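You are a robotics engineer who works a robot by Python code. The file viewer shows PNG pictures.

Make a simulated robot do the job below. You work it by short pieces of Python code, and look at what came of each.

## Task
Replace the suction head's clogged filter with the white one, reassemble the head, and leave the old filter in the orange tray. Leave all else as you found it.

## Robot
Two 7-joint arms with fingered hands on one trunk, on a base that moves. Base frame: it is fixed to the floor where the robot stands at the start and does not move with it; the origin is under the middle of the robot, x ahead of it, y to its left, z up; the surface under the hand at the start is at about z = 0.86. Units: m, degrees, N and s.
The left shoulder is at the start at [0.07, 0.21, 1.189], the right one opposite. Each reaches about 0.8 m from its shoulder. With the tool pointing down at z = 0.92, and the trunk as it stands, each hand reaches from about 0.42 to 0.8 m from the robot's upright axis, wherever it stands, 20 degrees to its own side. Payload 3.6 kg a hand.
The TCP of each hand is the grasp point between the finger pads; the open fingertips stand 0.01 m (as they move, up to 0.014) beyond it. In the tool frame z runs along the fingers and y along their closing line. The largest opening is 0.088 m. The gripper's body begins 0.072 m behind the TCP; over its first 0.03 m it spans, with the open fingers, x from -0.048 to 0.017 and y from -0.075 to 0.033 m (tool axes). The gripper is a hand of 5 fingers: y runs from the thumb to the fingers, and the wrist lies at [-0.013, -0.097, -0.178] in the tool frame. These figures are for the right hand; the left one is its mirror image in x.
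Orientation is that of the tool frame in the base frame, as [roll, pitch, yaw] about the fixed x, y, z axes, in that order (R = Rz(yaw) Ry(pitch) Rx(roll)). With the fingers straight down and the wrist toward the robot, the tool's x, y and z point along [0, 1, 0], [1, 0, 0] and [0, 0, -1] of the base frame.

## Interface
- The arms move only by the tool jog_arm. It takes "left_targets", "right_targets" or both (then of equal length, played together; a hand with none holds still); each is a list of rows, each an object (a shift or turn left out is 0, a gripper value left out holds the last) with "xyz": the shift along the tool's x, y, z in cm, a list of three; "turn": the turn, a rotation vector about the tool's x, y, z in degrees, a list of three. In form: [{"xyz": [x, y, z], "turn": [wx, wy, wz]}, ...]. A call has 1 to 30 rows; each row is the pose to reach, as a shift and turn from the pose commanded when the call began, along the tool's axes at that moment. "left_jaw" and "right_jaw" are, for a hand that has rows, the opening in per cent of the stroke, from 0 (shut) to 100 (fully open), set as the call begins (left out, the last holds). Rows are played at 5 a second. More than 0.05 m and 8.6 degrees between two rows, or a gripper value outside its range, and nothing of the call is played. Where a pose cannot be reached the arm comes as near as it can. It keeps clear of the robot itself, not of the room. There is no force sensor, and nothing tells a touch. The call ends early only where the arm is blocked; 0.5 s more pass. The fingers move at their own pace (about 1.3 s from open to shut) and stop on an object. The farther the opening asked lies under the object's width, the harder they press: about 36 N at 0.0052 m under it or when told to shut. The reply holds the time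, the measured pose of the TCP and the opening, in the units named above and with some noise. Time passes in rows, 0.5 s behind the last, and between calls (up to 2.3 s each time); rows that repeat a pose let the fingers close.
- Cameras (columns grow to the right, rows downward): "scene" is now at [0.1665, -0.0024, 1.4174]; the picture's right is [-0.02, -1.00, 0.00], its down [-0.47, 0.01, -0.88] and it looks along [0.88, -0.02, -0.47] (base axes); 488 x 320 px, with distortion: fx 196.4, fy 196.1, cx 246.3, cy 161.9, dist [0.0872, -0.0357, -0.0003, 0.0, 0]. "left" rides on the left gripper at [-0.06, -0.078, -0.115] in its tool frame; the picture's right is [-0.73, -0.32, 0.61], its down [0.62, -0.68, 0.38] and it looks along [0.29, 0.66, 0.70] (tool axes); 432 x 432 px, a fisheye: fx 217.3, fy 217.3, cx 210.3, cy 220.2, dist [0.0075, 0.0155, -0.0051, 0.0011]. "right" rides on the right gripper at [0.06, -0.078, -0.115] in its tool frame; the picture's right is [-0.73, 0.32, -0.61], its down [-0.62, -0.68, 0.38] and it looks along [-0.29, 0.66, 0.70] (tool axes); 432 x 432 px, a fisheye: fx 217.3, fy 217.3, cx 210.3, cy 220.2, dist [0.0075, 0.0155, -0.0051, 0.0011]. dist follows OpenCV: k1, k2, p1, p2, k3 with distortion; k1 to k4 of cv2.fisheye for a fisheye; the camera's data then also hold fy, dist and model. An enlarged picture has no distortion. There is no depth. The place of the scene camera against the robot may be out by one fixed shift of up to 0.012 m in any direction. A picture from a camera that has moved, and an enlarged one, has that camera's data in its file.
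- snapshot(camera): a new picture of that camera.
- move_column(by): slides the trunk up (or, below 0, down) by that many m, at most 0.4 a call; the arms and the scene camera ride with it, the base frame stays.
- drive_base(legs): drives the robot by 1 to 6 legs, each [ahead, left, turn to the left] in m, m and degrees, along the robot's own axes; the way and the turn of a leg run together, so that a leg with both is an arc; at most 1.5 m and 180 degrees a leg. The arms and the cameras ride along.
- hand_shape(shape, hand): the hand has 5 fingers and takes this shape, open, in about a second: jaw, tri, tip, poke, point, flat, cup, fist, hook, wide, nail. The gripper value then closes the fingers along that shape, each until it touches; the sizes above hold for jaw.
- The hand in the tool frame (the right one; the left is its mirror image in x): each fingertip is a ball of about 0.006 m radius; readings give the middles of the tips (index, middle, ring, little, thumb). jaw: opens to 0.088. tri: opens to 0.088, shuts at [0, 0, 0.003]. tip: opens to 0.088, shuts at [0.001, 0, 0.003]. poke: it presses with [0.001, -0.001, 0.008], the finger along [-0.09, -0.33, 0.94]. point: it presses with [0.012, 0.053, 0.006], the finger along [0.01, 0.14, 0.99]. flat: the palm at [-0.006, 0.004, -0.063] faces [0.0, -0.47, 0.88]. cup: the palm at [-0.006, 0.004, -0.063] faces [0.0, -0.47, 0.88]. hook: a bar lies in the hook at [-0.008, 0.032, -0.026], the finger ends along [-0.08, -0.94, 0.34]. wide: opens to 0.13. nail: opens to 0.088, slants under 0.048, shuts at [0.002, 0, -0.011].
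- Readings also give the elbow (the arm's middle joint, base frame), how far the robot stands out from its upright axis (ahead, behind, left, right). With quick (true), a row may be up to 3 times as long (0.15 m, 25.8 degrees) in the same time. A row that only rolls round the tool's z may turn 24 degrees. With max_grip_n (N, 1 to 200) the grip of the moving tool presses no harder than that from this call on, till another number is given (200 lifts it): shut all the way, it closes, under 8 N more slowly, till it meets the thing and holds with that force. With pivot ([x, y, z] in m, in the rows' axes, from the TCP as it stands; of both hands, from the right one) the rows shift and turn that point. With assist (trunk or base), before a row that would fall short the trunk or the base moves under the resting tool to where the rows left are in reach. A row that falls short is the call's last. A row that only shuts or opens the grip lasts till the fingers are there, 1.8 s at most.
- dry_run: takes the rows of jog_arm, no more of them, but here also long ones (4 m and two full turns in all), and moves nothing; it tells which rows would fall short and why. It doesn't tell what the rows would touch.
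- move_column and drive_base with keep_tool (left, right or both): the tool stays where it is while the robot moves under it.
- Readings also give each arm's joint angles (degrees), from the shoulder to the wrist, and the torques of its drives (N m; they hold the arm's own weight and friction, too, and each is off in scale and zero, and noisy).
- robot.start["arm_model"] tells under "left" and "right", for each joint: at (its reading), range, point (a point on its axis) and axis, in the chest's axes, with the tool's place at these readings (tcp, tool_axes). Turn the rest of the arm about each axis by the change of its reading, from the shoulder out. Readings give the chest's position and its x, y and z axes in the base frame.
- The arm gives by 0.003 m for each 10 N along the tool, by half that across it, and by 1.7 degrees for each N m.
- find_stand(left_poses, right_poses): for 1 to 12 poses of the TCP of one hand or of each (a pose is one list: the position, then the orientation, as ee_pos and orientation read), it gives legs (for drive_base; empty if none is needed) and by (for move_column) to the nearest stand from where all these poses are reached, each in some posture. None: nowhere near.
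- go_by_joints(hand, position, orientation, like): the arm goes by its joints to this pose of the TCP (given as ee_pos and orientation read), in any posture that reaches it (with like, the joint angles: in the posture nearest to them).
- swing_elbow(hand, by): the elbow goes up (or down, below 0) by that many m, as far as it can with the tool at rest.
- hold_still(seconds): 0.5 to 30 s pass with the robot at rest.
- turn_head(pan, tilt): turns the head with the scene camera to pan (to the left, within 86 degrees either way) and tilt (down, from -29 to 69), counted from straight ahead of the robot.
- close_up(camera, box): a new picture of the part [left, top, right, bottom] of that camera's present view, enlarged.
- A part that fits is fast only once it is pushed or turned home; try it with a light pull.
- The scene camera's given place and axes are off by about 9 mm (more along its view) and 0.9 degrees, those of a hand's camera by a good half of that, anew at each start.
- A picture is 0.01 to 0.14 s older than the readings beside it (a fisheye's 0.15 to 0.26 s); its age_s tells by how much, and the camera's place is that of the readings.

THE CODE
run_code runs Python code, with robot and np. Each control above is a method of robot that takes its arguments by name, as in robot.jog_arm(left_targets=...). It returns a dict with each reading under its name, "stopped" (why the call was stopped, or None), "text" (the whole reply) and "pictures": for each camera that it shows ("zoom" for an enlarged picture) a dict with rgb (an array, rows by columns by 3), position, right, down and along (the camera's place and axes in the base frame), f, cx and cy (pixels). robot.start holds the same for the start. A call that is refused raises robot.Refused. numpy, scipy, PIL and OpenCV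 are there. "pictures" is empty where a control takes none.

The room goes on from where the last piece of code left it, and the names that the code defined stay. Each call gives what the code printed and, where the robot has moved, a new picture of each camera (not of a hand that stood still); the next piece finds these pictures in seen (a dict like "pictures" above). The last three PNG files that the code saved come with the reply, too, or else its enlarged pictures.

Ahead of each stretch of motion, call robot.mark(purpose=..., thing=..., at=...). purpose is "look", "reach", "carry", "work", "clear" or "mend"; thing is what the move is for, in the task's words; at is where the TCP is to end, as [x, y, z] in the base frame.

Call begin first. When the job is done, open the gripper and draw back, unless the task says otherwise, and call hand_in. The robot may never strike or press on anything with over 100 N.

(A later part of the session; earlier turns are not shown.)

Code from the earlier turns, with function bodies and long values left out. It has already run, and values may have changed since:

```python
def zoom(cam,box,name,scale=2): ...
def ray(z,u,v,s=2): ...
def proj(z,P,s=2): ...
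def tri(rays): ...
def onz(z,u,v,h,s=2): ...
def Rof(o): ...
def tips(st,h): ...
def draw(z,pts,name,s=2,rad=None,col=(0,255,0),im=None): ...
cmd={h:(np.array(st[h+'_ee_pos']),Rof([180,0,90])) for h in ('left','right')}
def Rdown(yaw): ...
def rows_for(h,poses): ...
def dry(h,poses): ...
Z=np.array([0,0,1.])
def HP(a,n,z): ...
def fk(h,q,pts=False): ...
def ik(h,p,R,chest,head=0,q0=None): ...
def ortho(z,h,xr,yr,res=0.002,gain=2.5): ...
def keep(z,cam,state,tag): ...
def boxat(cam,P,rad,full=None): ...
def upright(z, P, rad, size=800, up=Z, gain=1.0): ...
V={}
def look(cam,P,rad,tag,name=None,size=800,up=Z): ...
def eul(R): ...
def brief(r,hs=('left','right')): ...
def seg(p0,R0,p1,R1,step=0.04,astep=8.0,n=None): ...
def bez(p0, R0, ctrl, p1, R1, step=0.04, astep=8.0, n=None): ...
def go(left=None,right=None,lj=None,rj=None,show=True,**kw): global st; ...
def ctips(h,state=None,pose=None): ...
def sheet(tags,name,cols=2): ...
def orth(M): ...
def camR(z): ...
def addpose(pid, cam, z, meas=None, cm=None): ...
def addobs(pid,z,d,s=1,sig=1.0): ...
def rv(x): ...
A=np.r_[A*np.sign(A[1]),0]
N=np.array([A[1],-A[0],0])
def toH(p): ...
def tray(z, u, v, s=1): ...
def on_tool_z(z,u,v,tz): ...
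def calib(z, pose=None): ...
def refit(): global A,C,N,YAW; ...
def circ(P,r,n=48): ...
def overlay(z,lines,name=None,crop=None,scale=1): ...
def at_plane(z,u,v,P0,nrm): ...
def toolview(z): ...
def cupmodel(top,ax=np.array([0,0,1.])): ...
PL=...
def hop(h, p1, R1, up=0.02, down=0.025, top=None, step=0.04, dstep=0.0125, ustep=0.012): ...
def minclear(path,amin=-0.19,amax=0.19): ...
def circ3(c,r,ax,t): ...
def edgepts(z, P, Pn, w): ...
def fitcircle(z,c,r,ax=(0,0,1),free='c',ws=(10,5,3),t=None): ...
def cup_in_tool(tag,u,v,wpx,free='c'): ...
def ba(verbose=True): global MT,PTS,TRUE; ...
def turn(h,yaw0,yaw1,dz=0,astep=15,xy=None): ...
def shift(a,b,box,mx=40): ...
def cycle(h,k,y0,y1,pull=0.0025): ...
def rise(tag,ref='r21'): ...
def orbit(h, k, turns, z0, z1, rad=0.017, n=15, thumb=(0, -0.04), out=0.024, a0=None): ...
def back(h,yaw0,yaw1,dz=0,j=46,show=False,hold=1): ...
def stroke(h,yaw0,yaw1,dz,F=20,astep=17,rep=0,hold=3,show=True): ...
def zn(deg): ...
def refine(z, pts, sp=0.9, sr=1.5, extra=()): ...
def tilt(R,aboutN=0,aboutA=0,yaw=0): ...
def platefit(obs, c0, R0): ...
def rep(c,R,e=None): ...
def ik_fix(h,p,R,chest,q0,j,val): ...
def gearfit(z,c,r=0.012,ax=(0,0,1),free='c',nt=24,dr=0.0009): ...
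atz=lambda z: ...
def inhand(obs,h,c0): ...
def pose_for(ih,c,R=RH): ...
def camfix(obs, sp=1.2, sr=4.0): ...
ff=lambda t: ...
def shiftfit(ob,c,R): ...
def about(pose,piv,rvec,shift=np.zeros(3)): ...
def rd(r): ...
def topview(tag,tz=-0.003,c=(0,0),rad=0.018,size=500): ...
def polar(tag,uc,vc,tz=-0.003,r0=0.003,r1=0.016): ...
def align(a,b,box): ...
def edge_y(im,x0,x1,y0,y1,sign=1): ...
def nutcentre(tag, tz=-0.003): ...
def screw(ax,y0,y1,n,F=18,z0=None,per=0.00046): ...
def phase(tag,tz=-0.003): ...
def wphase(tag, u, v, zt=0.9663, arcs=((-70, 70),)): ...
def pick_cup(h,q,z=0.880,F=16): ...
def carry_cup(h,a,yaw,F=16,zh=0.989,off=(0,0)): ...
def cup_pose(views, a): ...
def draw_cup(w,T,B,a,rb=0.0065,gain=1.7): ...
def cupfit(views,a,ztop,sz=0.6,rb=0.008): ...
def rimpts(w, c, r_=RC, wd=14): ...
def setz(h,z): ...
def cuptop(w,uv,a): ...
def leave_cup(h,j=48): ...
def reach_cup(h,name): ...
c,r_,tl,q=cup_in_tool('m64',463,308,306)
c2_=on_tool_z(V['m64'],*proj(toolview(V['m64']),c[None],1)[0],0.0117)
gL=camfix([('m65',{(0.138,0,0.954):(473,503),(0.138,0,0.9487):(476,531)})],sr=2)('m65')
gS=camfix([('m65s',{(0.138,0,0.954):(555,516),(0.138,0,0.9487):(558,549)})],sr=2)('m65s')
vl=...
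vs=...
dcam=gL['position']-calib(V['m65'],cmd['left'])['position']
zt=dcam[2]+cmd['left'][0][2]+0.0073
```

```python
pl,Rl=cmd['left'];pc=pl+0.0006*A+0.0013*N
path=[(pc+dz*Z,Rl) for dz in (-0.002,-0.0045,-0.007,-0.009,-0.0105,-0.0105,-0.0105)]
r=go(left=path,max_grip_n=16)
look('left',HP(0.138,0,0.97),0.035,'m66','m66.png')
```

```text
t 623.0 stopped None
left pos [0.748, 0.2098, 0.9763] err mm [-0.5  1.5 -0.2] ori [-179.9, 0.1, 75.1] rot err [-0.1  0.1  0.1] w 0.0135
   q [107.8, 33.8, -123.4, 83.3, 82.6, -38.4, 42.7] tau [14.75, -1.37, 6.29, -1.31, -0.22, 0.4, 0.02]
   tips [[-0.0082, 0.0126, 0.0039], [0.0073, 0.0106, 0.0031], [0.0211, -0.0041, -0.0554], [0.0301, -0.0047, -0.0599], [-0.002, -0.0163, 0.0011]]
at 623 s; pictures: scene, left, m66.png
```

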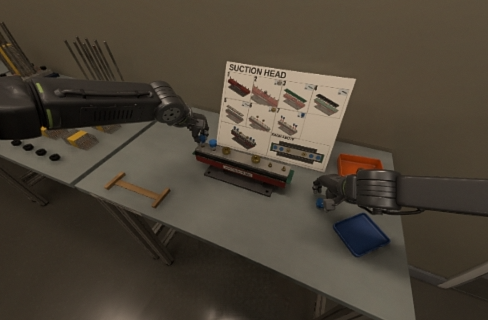

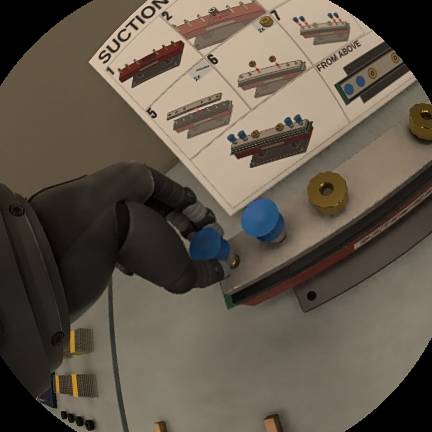

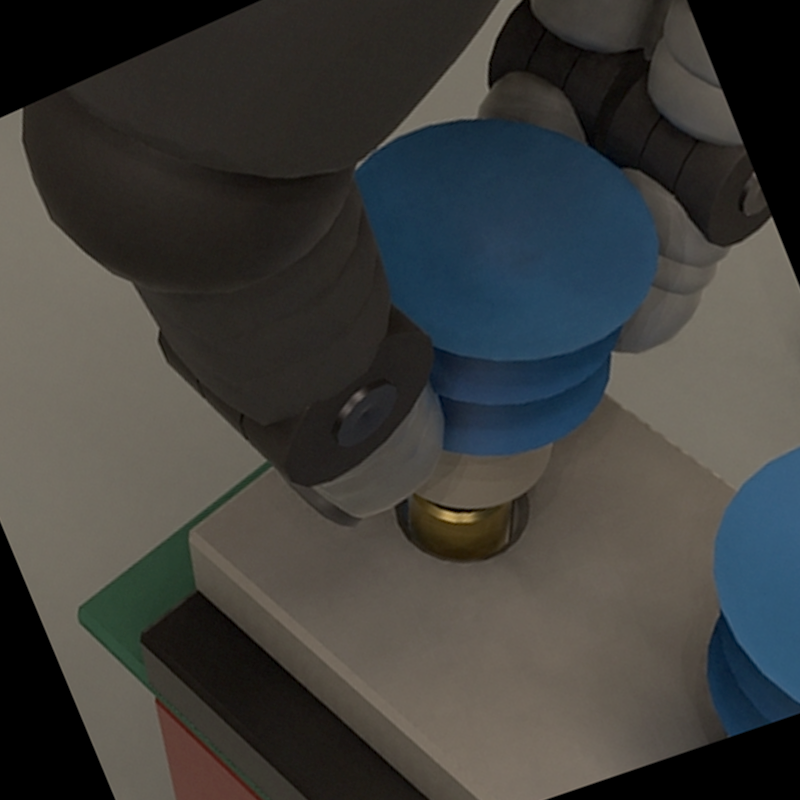

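```python
st=robot.hold_still(seconds=0.5);brief(st,['left'])
look('left',HP(0.138,0,0.97),0.035,'m67','m67.png');look('scene',HP(0.138,0,0.968),0.04,'m67s','m67s.png')
```

```text
t 623.5 stopped None
left pos [0.7479, 0.2097, 0.9765] err mm [-0.6  1.4  0. ] ori [-179.9, 0.1, 75.1] rot err [-0.1  0.1  0.1] w 0.0132
   q [107.8, 33.9, -123.4, 83.3, 82.6, -38.4, 42.8] tau [15.61, -1.58, 6.45, -1.54, -0.13, 0.4, -0.04]
   tips [[-0.0082, 0.0126, 0.0039], [0.0073, 0.0106, 0.0031], [0.0211, -0.0041, -0.0554], [0.0301, -0.0047, -0.0599], [-0.002, -0.0163, 0.0011]]
at 623 s; pictures: scene, m67.png, m67s.png
```

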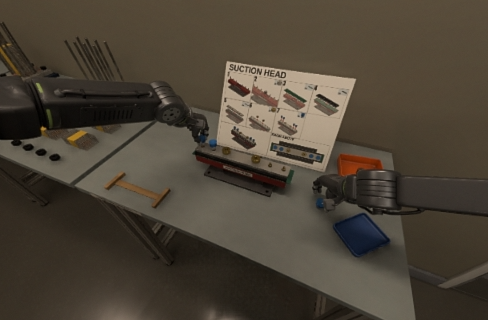

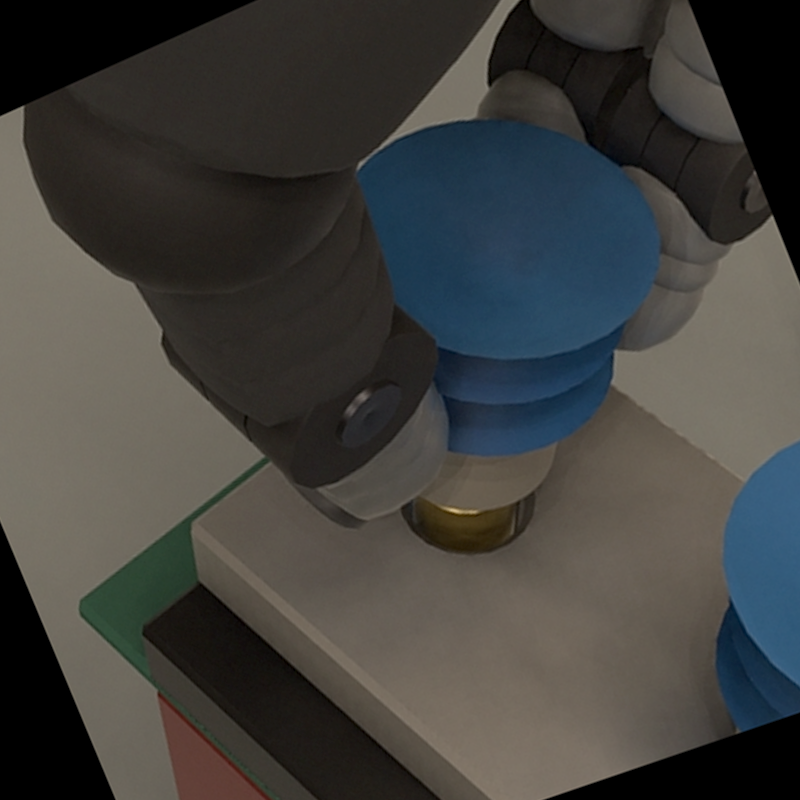

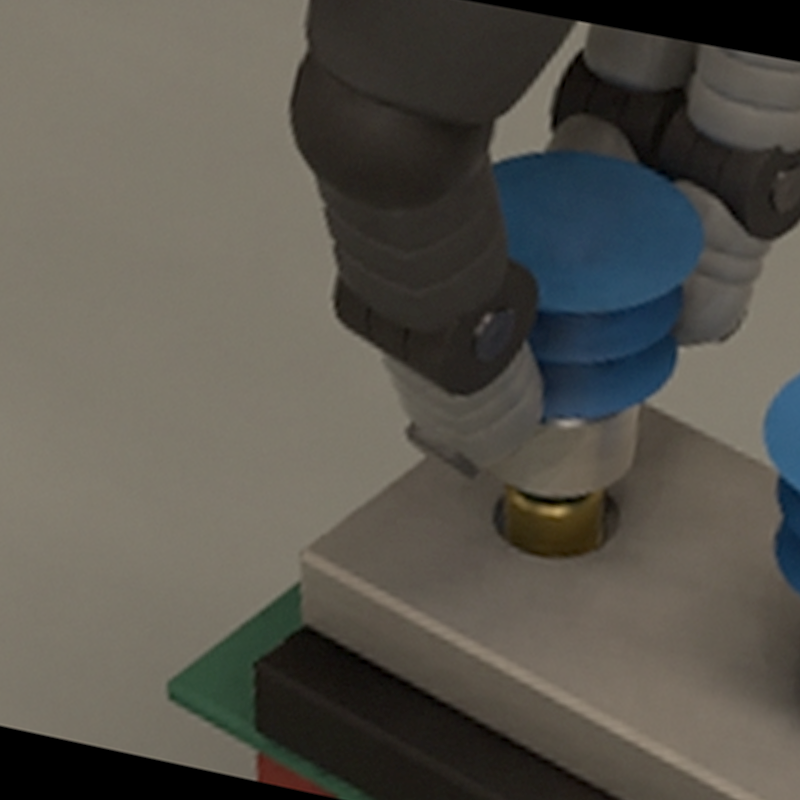

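```python
robot.mark(purpose="work",thing="blue cup",at=setz('left',0.9743)[0].tolist())
r=go(left=[setz('left',z) for z in (0.9745,0.9725,0.9705,0.9685,0.9685,0.9685,0.9685)],max_grip_n=16)
look('left',HP(0.138,0,0.97),0.035,'m68','m68.png');look('scene',HP(0.125,0,0.965),0.04,'m68s','m68s.png')
```

```text
t 624.9 stopped None
left pos [0.7486, 0.2097, 0.9721] err mm [0.1 1.4 3.6] ori [179.9, 0.1, 75.0] rot err [-0.1 -0.1  0. ] w 0.0132
   q [107.1, 33.7, -123.4, 83.1, 81.7, -37.9, 43.4] tau [10.87, -3.01, 4.28, -0.23, 0.35, 0.06, -0.05]
   tips [[-0.0082, 0.0123, 0.0028], [0.0073, 0.0106, 0.0031], [0.0211, -0.0041, -0.0554], [0.0301, -0.0047, -0.0599], [0.0003, -0.0161, 0.0022]]
at 625 s; pictures: scene, left, m68.png, m68s.png
```

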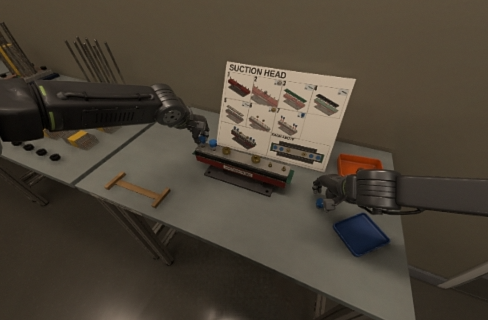

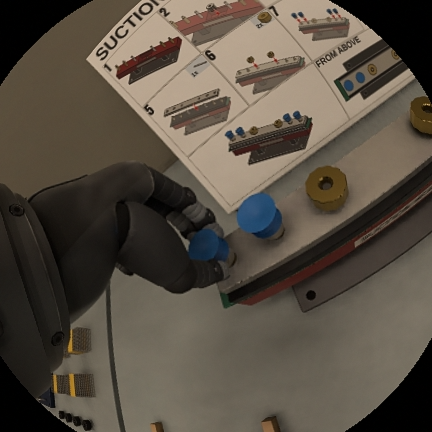

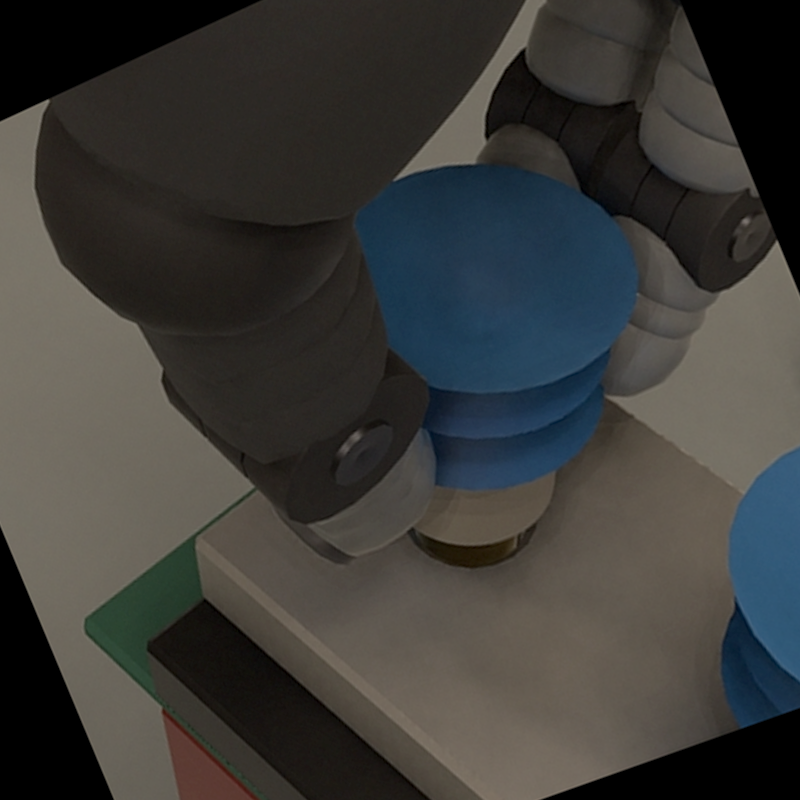

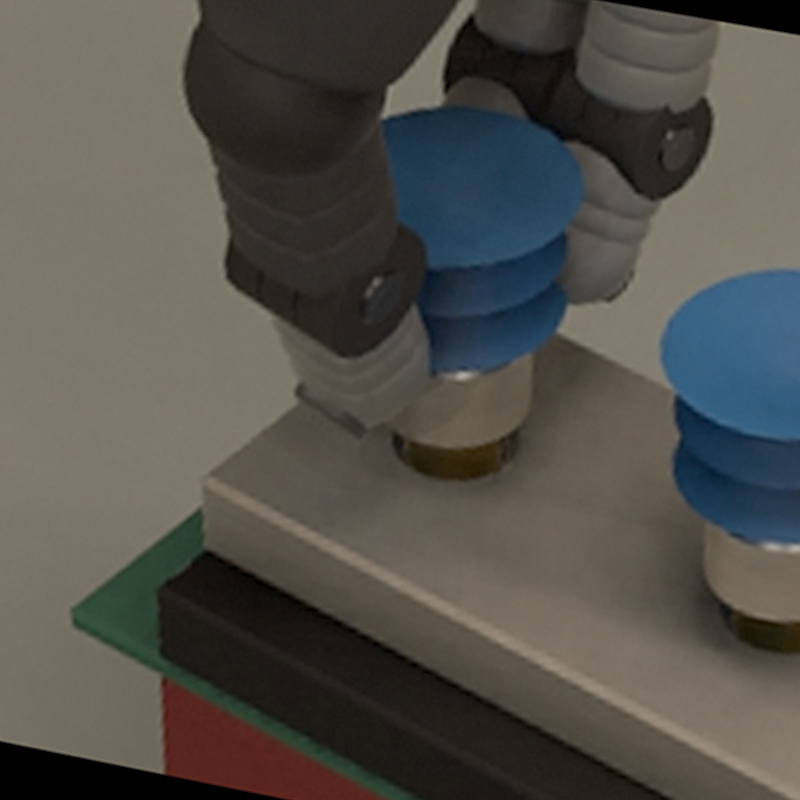

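```python
r=go(left=[setz('left',z) for z in (0.971,0.9733,0.975,0.975,0.975,0.975)],max_grip_n=16)
look('left',HP(0.138,0,0.97),0.035,'m69','m69.png')
```

```text
t 626.2 stopped None
left pos [0.7487, 0.2108, 0.9738] err mm [ 0.2  2.5 -1.2] ori [-179.7, 0.1, 75.1] rot err [-0.   0.3  0.1] w 0.013
   q [107.4, 33.9, -123.3, 83.6, 81.8, -38.4, 43.4] tau [16.29, -2.24, 7.8, -0.92, 0.09, 0.73, 0.04]
   tips [[-0.0082, 0.0123, 0.0028], [0.0076, 0.0118, 0.0027], [0.0211, -0.0041, -0.0554], [0.0301, -0.0047, -0.0599], [0.0003, -0.0161, 0.0022]]
at 626 s; pictures: scene, m69.png
```

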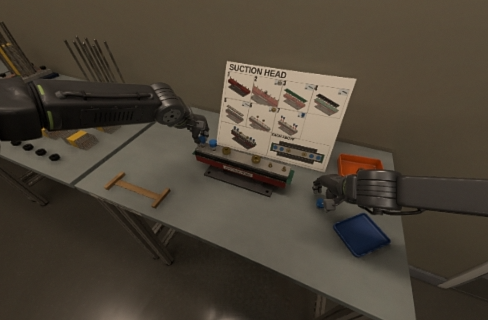

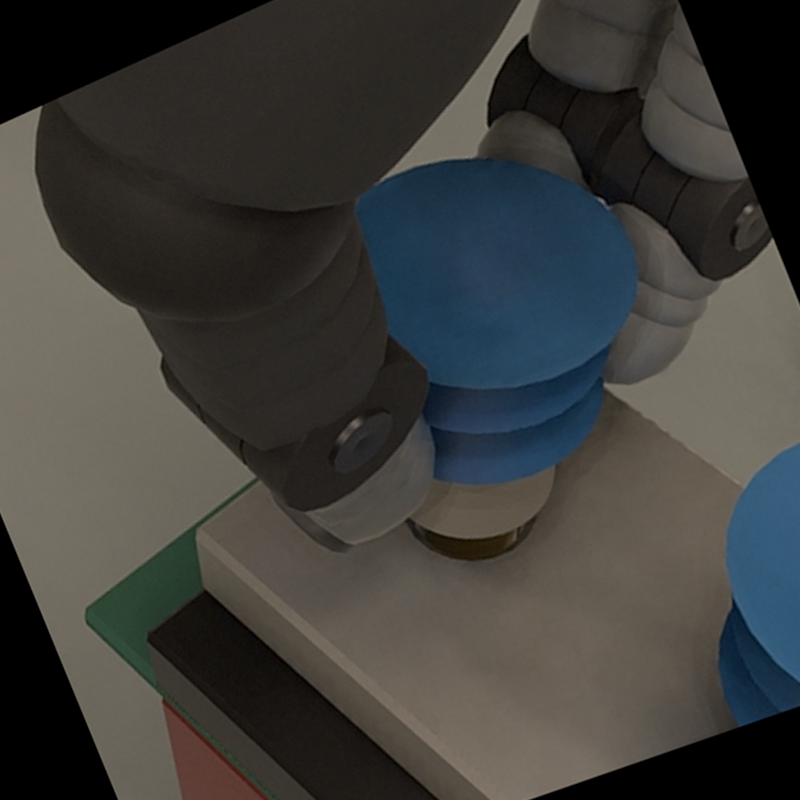

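```python
pl,Rl=cmd['left'];pe=HP(0.18,-0.15,1.04)
robot.mark(purpose="clear",thing="blue cup",at=pe.tolist())
path=[setz('left',z) for z in (0.9738,0.9738,0.976,0.985,0.998)]
path+=bez(*path[-1],[path[-1][0]+0.035*Z,HP(0.16,-0.07,1.045)],pe,Rdown(62),step=0.035)
d=dry('left',path);assert d.startswith('every'),d
r=go(left=path,lj=55,max_grip_n=16)
look('right',PL['cup3'][0],0.035,'m70','m70.png');look('left',HP(-0.117,0,0.97),0.05,'m70l','m70l.png')
```

```text
t 629.2 stopped None
left pos [0.6232, 0.3041, 1.0404] err mm [-0.4  1.5  0.4] ori [179.7, 0.0, 62.2] rot err [-0.1 -0.3  0.2] w 0.0489
   q [121.3, 66.1, -122.0, 111.7, 88.9, -46.8, 18.6] tau [9.65, -4.9, 7.0, -1.3, -0.02, 0.37, -0.1]
   tips [[-0.0076, 0.0302, 0.0024], [0.007, 0.0311, 0.0032], [0.0213, -0.0065, -0.0468], [0.0301, -0.0064, -0.0519], [-0.0001, -0.0308, 0.0031]]
at 629 s; pictures: scene, left, m70.png, m70l.png
```

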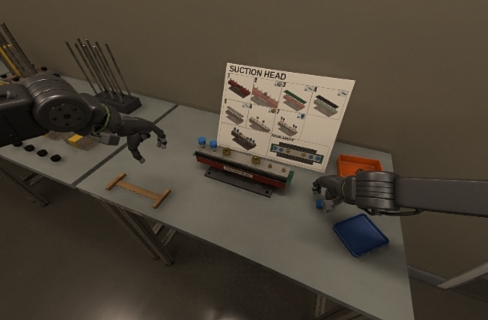

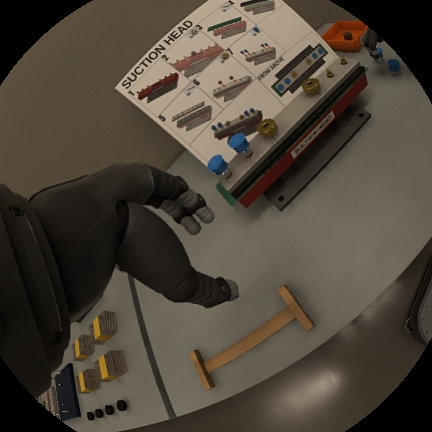

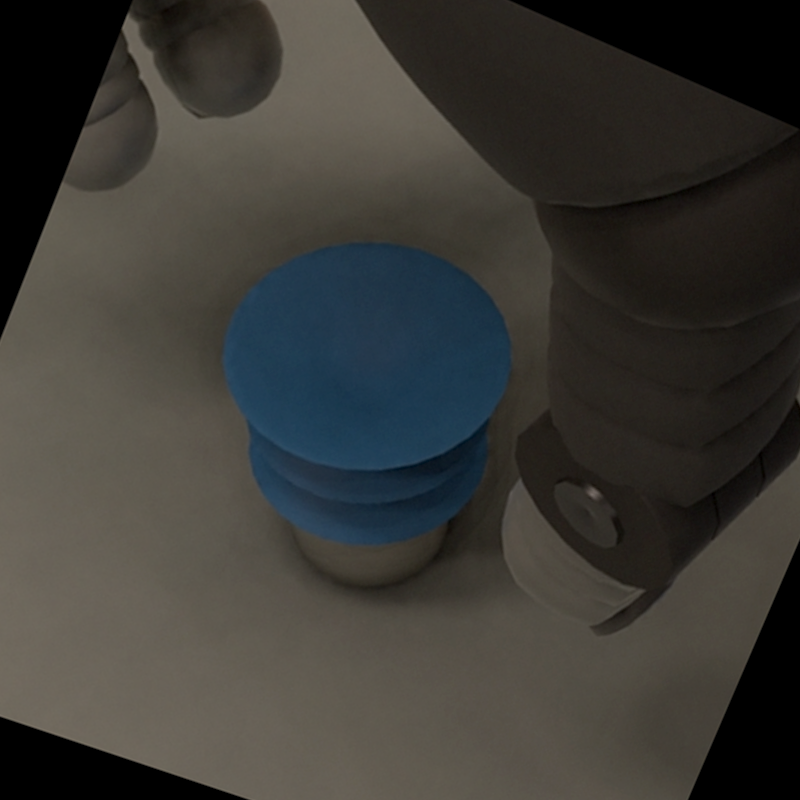

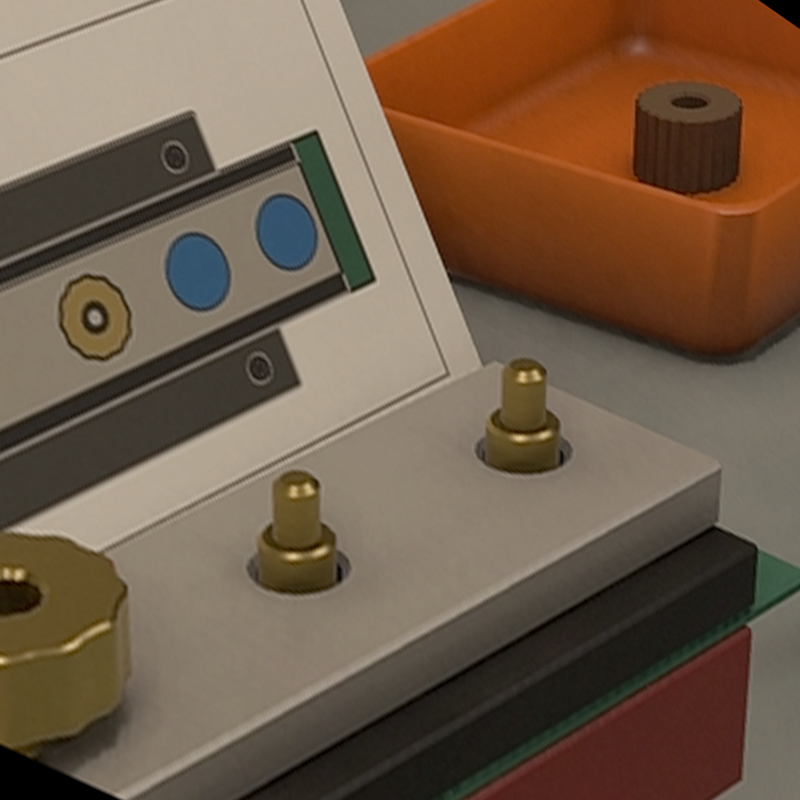

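```python
robot.mark(purpose="reach",thing="blue cup",at=PL['cup3'][0].tolist())
r=pick_cup('right',(-0.0026,0.0007),z=0.8797)
r=carry_cup('right',-0.096,100,zh=0.9885,off=(0.0003,0.0008))
look('right',HP(-0.096,0,0.975),0.035,'m71','m71.png');look('left',HP(-0.096,0,0.972),0.035,'m71l','m71l.png');look('scene',HP(-0.096,0,0.972),0.04,'m71s','m71s.png')
```

```text
t 632.9 stopped None
right pos [0.5782, -0.1567, 0.8794] err mm [-1.9  0.3 -0.3] ori [179.9, 0.2, 100.0] rot err [-0.2 -0.1  0. ] w 0.0148
   q [95.2, 59.1, -122.6, 122.5, -144.4, 49.8, -101.7] tau [10.88, -0.95, 4.83, 0.5, -0.24, -0.05, -0.06]
   tips [[0.0084, 0.0124, 0.0039], [-0.0084, 0.0131, 0.0032], [-0.0211, -0.0058, -0.0508], [-0.0306, -0.0072, -0.056], [0.0002, -0.016, 0.0036]]
[[-0.264, -0.022, 0.886], [-0.264, -0.022, 0.9], [-0.263, -0.022, 0.914], [-0.261, -0.022, 0.934], [-0.256, -0.021, 0.957], [-0.244, -0.019, 0.981], [-0.224, -0.016, 1.0], [-0.198, -0.012, 1.012], [-0.17, -0.008, 1.017], [-0.143, -0.005, 1.016], [-0.12, -0.002, 1.01], [-0.103, -0.0, 1.001], [-0.096, 0.001, 0.988], [-0.096, 0.001, 0.988], [-0.096, 0.001, 0.988], [-0.096, 0.001, 0.988]]
t 637.0 stopped None
right pos [0.6614, -0.0097, 0.988] err mm [-1.8 -0.5 -0.5] ori [179.9, 0.2, 100.0] rot err [-0.2 -0.1  0. ] w 0.0149
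   q [105.0, 30.4, -112.1, 104.3, -118.3, 58.7, -104.0] tau [15.19, -0.19, 5.97, -1.66, -0.23, -0.15, -0.09]
   tips [[0.0079, 0.011, 0.0029], [-0.0074, 0.0128, 0.0039], [-0.0215, -0.0045, -0.0552], [-0.0308, -0.0044, -0.0592], [0.0014, -0.0159, 0.0022]]
at 637 s; pictures: scene, right, m71.png, m71l.png, m71s.png
```

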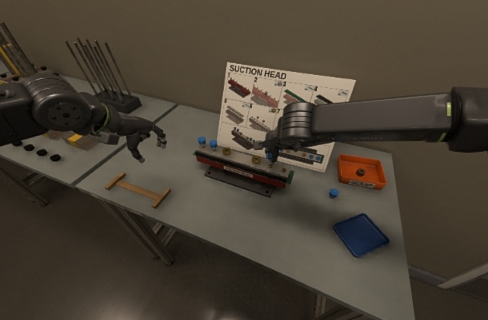

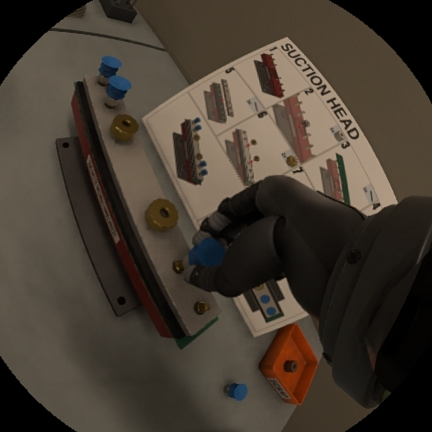

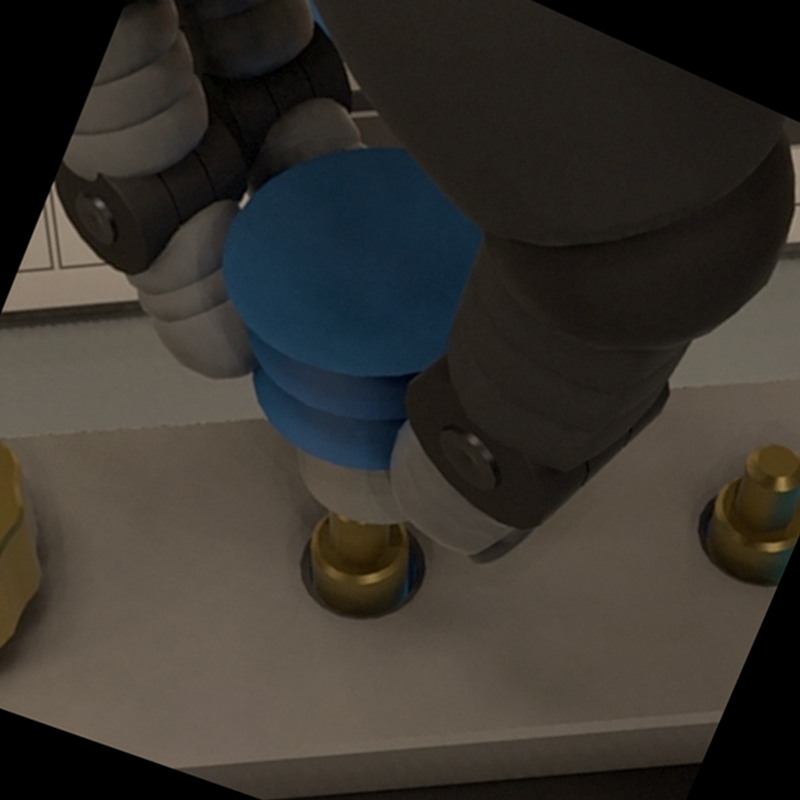

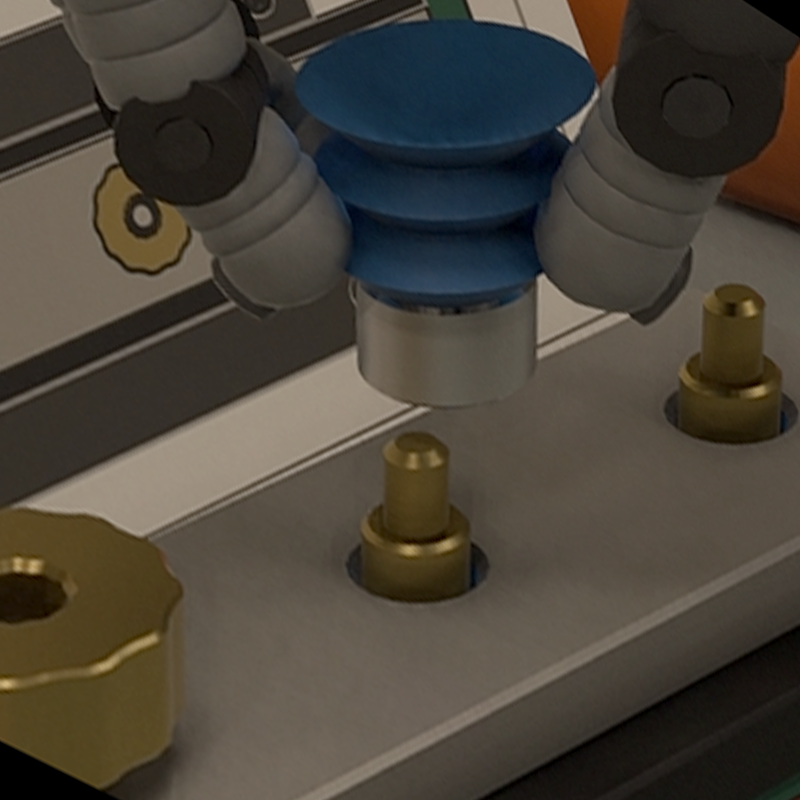

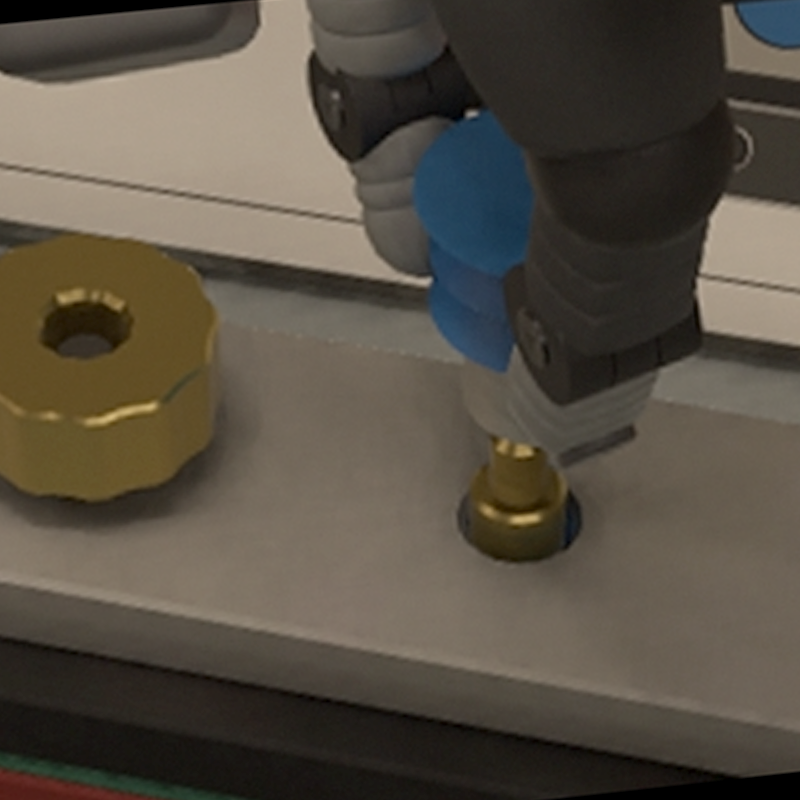

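```python
gR=camfix([('m71',{(-0.096,0,0.954):(360,544),(-0.096,0,0.9487):(363,568),(-0.138,0,0.962):(773,464)})],sr=2)('m71')
gL=camfix([('m71l',{(-0.096,0,0.962):(416,443),(-0.096,0,0.954):(416,528),(-0.138,0,0.962):(735,293)})],sr=2)('m71l')
vr=(gR,[(400,149),(350,150),(290,170),(245,208),(224,255),(235,305),(275,348),(330,371),(380,376),(415,372)],[(305,484),(325,508),(360,521),(390,524)])
vl=(gL,[(296,88),(320,52),(380,28),(450,21),(530,29),(580,54),(597,85),(570,122),(510,143),(440,150),(370,140),(318,118)],[(359,372),(380,394),(420,405),(450,408),(490,403),(520,390),(536,366)])
T,B=cupfit([vr,vl],-0.096,0.996,sz=2)
```

```text
camfix [-0.   0.7  1.2  0.4 -0.4 -0.1] res mm [-0.  -0.3 -0.3  0.1  0.2  0.1]
camfix [-0.2 -0.2 -0.2  0.3 -0.  -0.4] res mm [ 0.   0.2 -0.  -0.6  0.   0.2]
top [-98.1  -1.  997.6] bottom [-98.3  -1.3 970.1] tilt 0.8 rms mm 0.16
at 637 s; pictures: none, as the robot has not moved
```

```python
pr,Rr=cmd['right'];pc=pr+0.00225*A+0.00125*N
path=[(pc+dz*Z,Rr) for dz in (-0.002,-0.005,-0.008,-0.0105,-0.012,-0.0125,-0.0125,-0.0125)]
r=go(right=path,max_grip_n=16)
look('left',HP(-0.096,0,0.967),0.03,'m72l','m72l.png')
```

```text
t 638.7 stopped None
right pos [0.6638, -0.0073, 0.9771] err mm [-1.4  0.2  1.1] ori [179.9, 0.2, 100.0] rot err [-0.2 -0.1  0. ] w 0.0136
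   q [103.6, 29.7, -112.6, 103.4, -119.9, 57.9, -103.3] tau [15.25, 0.05, 5.22, -1.88, -0.29, 0.0, -0.07]
   tips [[0.0079, 0.011, 0.0029], [-0.0074, 0.0128, 0.0039], [-0.0215, -0.0045, -0.0552], [-0.0308, -0.0044, -0.0592], [0.0, -0.0157, 0.0029]]
at 639 s; pictures: scene, right, m72l.png
```

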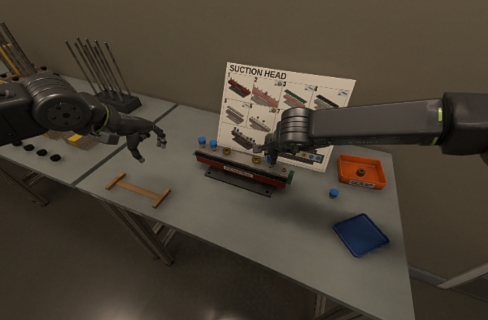

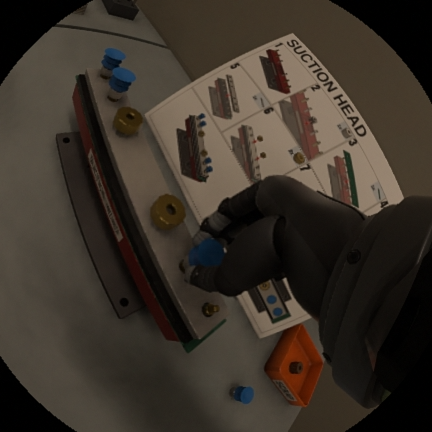

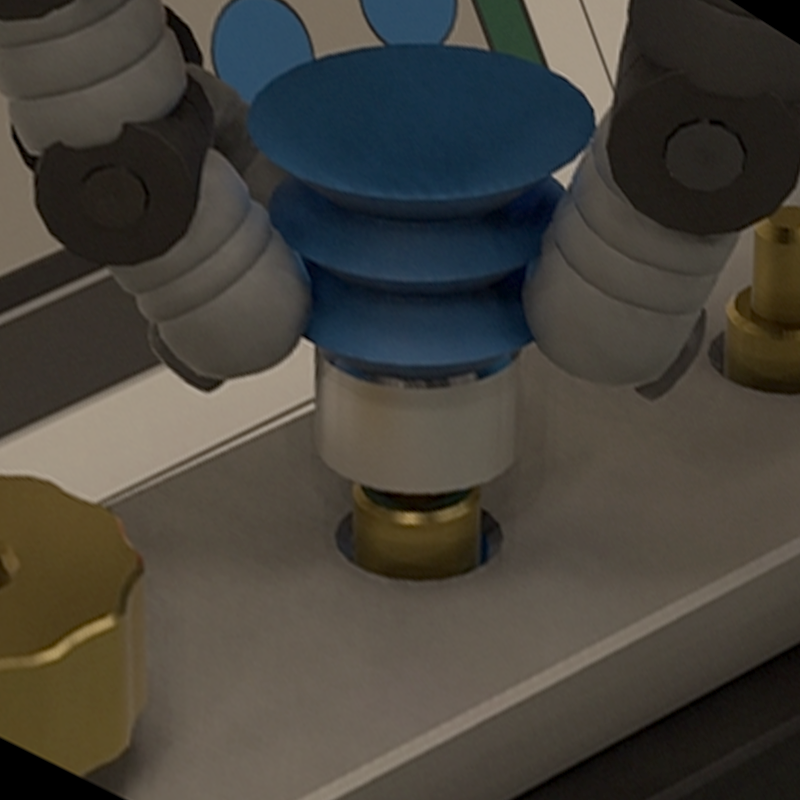

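```python
robot.mark(purpose="work",thing="blue cup",at=setz('right',0.9735)[0].tolist())
r=go(right=[setz('right',z) for z in (0.974,0.972,0.970,0.968,0.968,0.968,0.968)],max_grip_n=16)
look('left',HP(-0.096,0,0.967),0.03,'m73l','m73l.png')
r=go(right=[setz('right',z) for z in (0.9705,0.973,0.975,0.975,0.975,0.975)],max_grip_n=16)
look('left',HP(-0.096,0,0.967),0.03,'m74l','m74l.png')
```

```text
t 640.2 stopped None
right pos [0.6619, -0.007, 0.9726] err mm [-3.3  0.5  4.6] ori [179.8, 0.1, 100.1] rot err [-0.1 -0.2  0.1] w 0.014
   q [102.9, 29.5, -112.8, 103.0, -120.6, 57.5, -103.1] tau [11.23, 0.1, 2.5, -1.91, -0.08, 0.37, -0.09]
   tips [[0.0054, 0.01, 0.0035], [-0.0081, 0.0125, 0.0023], [-0.0215, -0.0045, -0.0552], [-0.0308, -0.0044, -0.0592], [0.0, -0.0157, 0.0029]]
t 641.5 stopped None
right pos [0.6642, -0.0059, 0.9748] err mm [-1.   1.6 -0.2] ori [-180.0, 0.2, 100.1] rot err [-0.2 -0.   0.1] w 0.0126
   q [103.2, 29.7, -112.6, 103.5, -120.3, 57.8, -103.2] tau [16.72, 1.54, 6.12, -2.66, -0.81, 0.35, -0.05]
   tips [[0.0058, 0.0112, 0.0046], [-0.0079, 0.0133, 0.0042], [-0.0215, -0.0045, -0.0552], [-0.0308, -0.0044, -0.0592], [0.0, -0.0157, 0.0029]]
at 642 s; pictures: scene, m73l.png, m74l.png
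```

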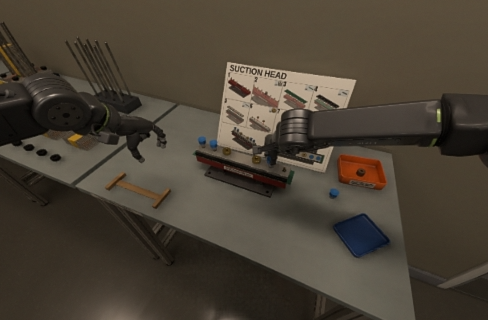

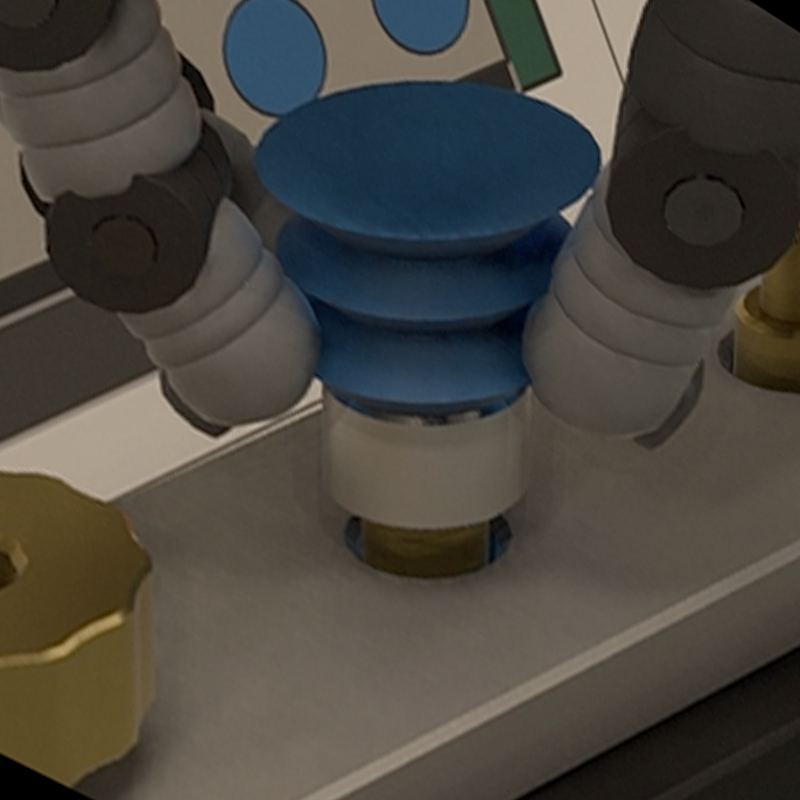

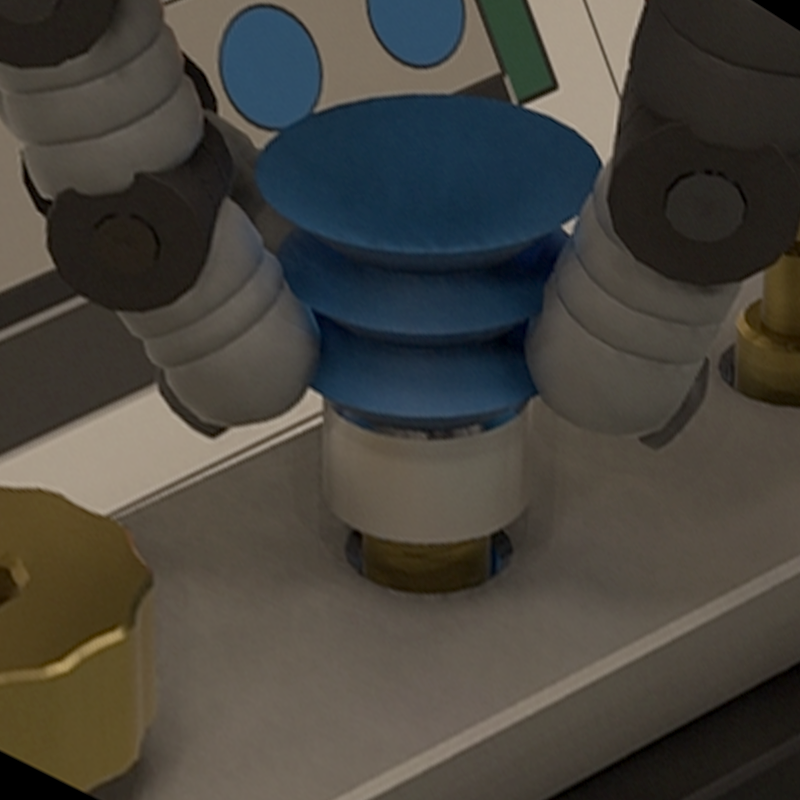

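```python
leave_cup('right');r=reach_cup('right','cup4')
look('right',PL['cup4'][0],0.035,'m75','m75.png');look('left',HP(-0.117,0,0.967),0.045,'m75l','m75l.png')
```

```text
[[-0.111, 0.003, 1.007], [-0.139, 0.006, 1.01], [-0.172, 0.011, 1.01], [-0.208, 0.017, 1.005], [-0.245, 0.022, 0.996], [-0.276, 0.027, 0.977], [-0.292, 0.03, 0.948], [-0.295, 0.031, 0.921], [-0.295, 0.031, 0.9], [-0.295, 0.031, 0.9], [-0.295, 0.031, 0.9]]
t 646.5 stopped None
right pos [0.618, -0.2061, 0.9011] err mm [-0.3 -0.8  0.6] ori [179.9, 0.2, 100.0] rot err [-0.2 -0.1  0. ] w 0.0429
   q [98.9, 63.4, -121.2, 114.1, -131.3, 43.1, -118.2] tau [10.9, -1.73, 5.64, -0.24, -0.15, -0.12, -0.04]
   tips [[0.0069, 0.027, 0.0031], [-0.0069, 0.0277, 0.0031], [-0.021, -0.0058, -0.0459], [-0.03, -0.0068, -0.0523], [0.0006, -0.0275, 0.0034]]
at 646 s; pictures: scene, right, m75.png, m75l.png
```

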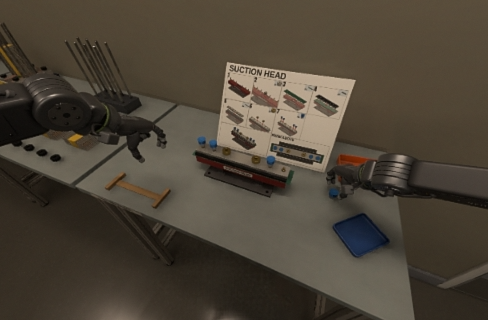

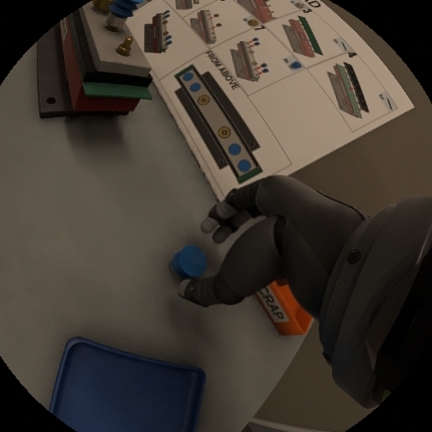

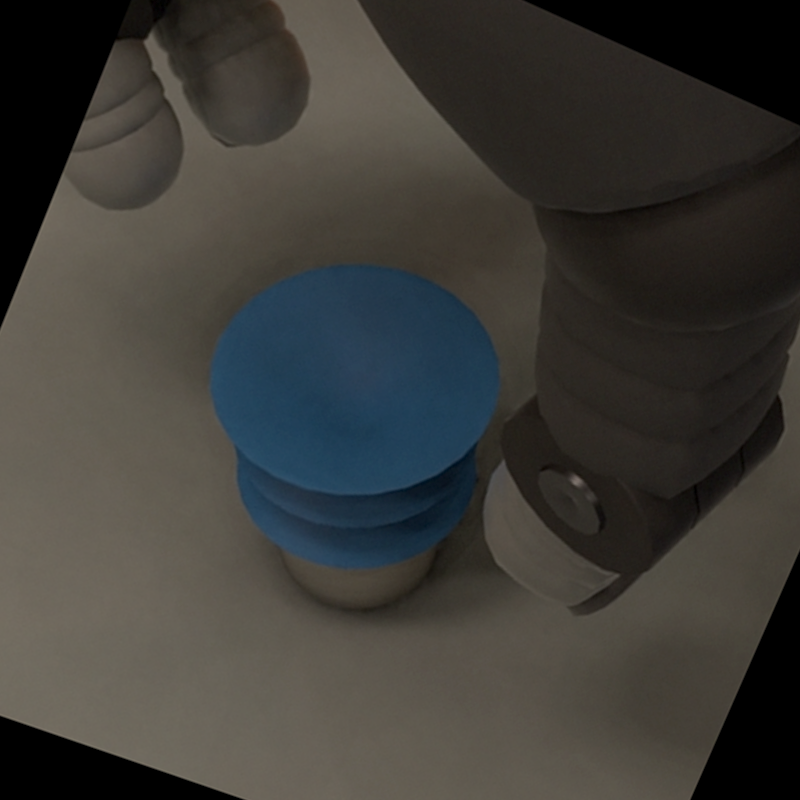

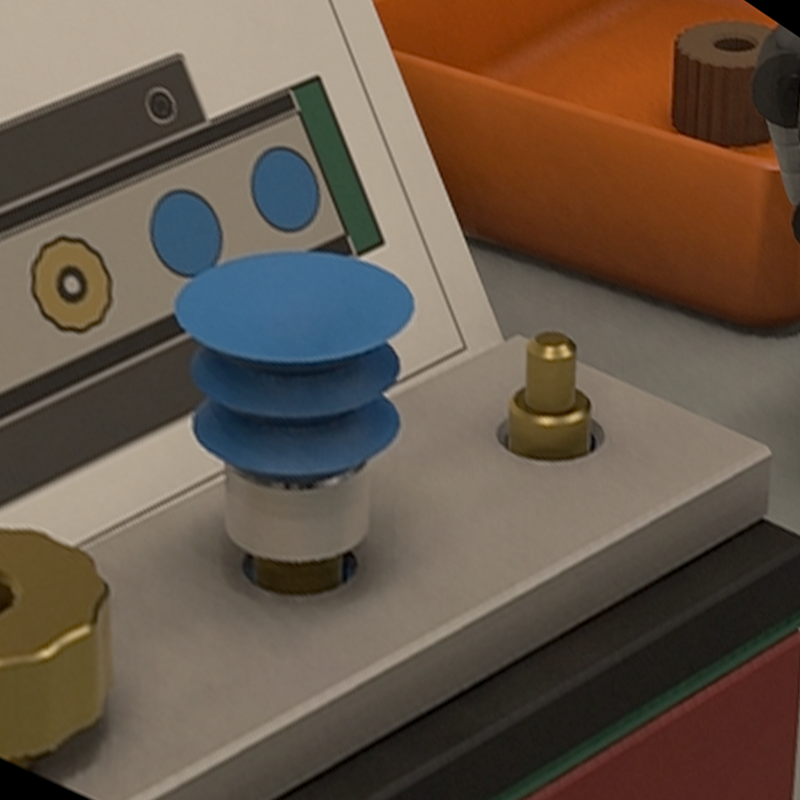

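```python
c,r_,tl,q=cup_in_tool('m75',355,380,288);print(np.round(c*1000,1),q)
assert np.linalg.norm(c[:2])<0.004
r=pick_cup('right',(c[0],c[1]),z=0.8797)
r=carry_cup('right',-0.138,100,zh=0.9875,off=(0.0018,0.0018))
look('right',HP(-0.138,0,0.975),0.035,'m76','m76.png');look('left',HP(-0.138,0,0.972),0.035,'m76l','m76l.png')
```

```text
[ 0.7 -0.5 13.2] 0.9888888888888889
t 650.8 stopped None
right pos [0.617, -0.2042, 0.8808] err mm [-0.7  0.5  1.1] ori [179.9, 0.2, 100.0] rot err [-0.2 -0.1  0. ] w 0.0149
   q [95.3, 62.3, -121.0, 112.8, -135.5, 41.7, -115.3] tau [11.54, -0.62, 5.17, -0.1, -0.06, -0.13, -0.1]
   tips [[0.0078, 0.0141, 0.0029], [-0.0071, 0.0133, 0.0041], [-0.0201, -0.005, -0.0535], [-0.0317, -0.0052, -0.0594], [0.0008, -0.0148, 0.0026]]
[[-0.294, 0.03, 0.886], [-0.294, 0.03, 0.9], [-0.294, 0.03, 0.916], [-0.292, 0.029, 0.937], [-0.285, 0.027, 0.963], [-0.27, 0.024, 0.988], [-0.246, 0.019, 1.006], [-0.218, 0.014, 1.015], [-0.189, 0.009, 1.016], [-0.163, 0.005, 1.011], [-0.144, 0.002, 1.001], [-0.136, 0.002, 0.988], [-0.136, 0.002, 0.988], [-0.136, 0.002, 0.988], [-0.136, 0.002, 0.988]]
t 653.9 stopped None
right pos [0.6476, -0.0467, 0.9873] err mm [-1.7  0.5 -0.2] ori [179.9, 0.2, 100.0] rot err [-0.2 -0.1  0. ] w 0.0149
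   q [105.5, 37.7, -112.9, 110.0, -120.1, 58.4, -105.4] tau [13.64, -1.11, 5.54, -1.4, -0.37, -0.22, -0.03]
   tips [[0.007, 0.0129, 0.0028], [-0.0075, 0.0122, 0.0041], [-0.022, -0.003, -0.0542], [-0.0304, -0.0043, -0.0599], [0.0015, -0.0158, 0.0028]]
at 654 s; pictures: scene, right, m76.png, m76l.png
```

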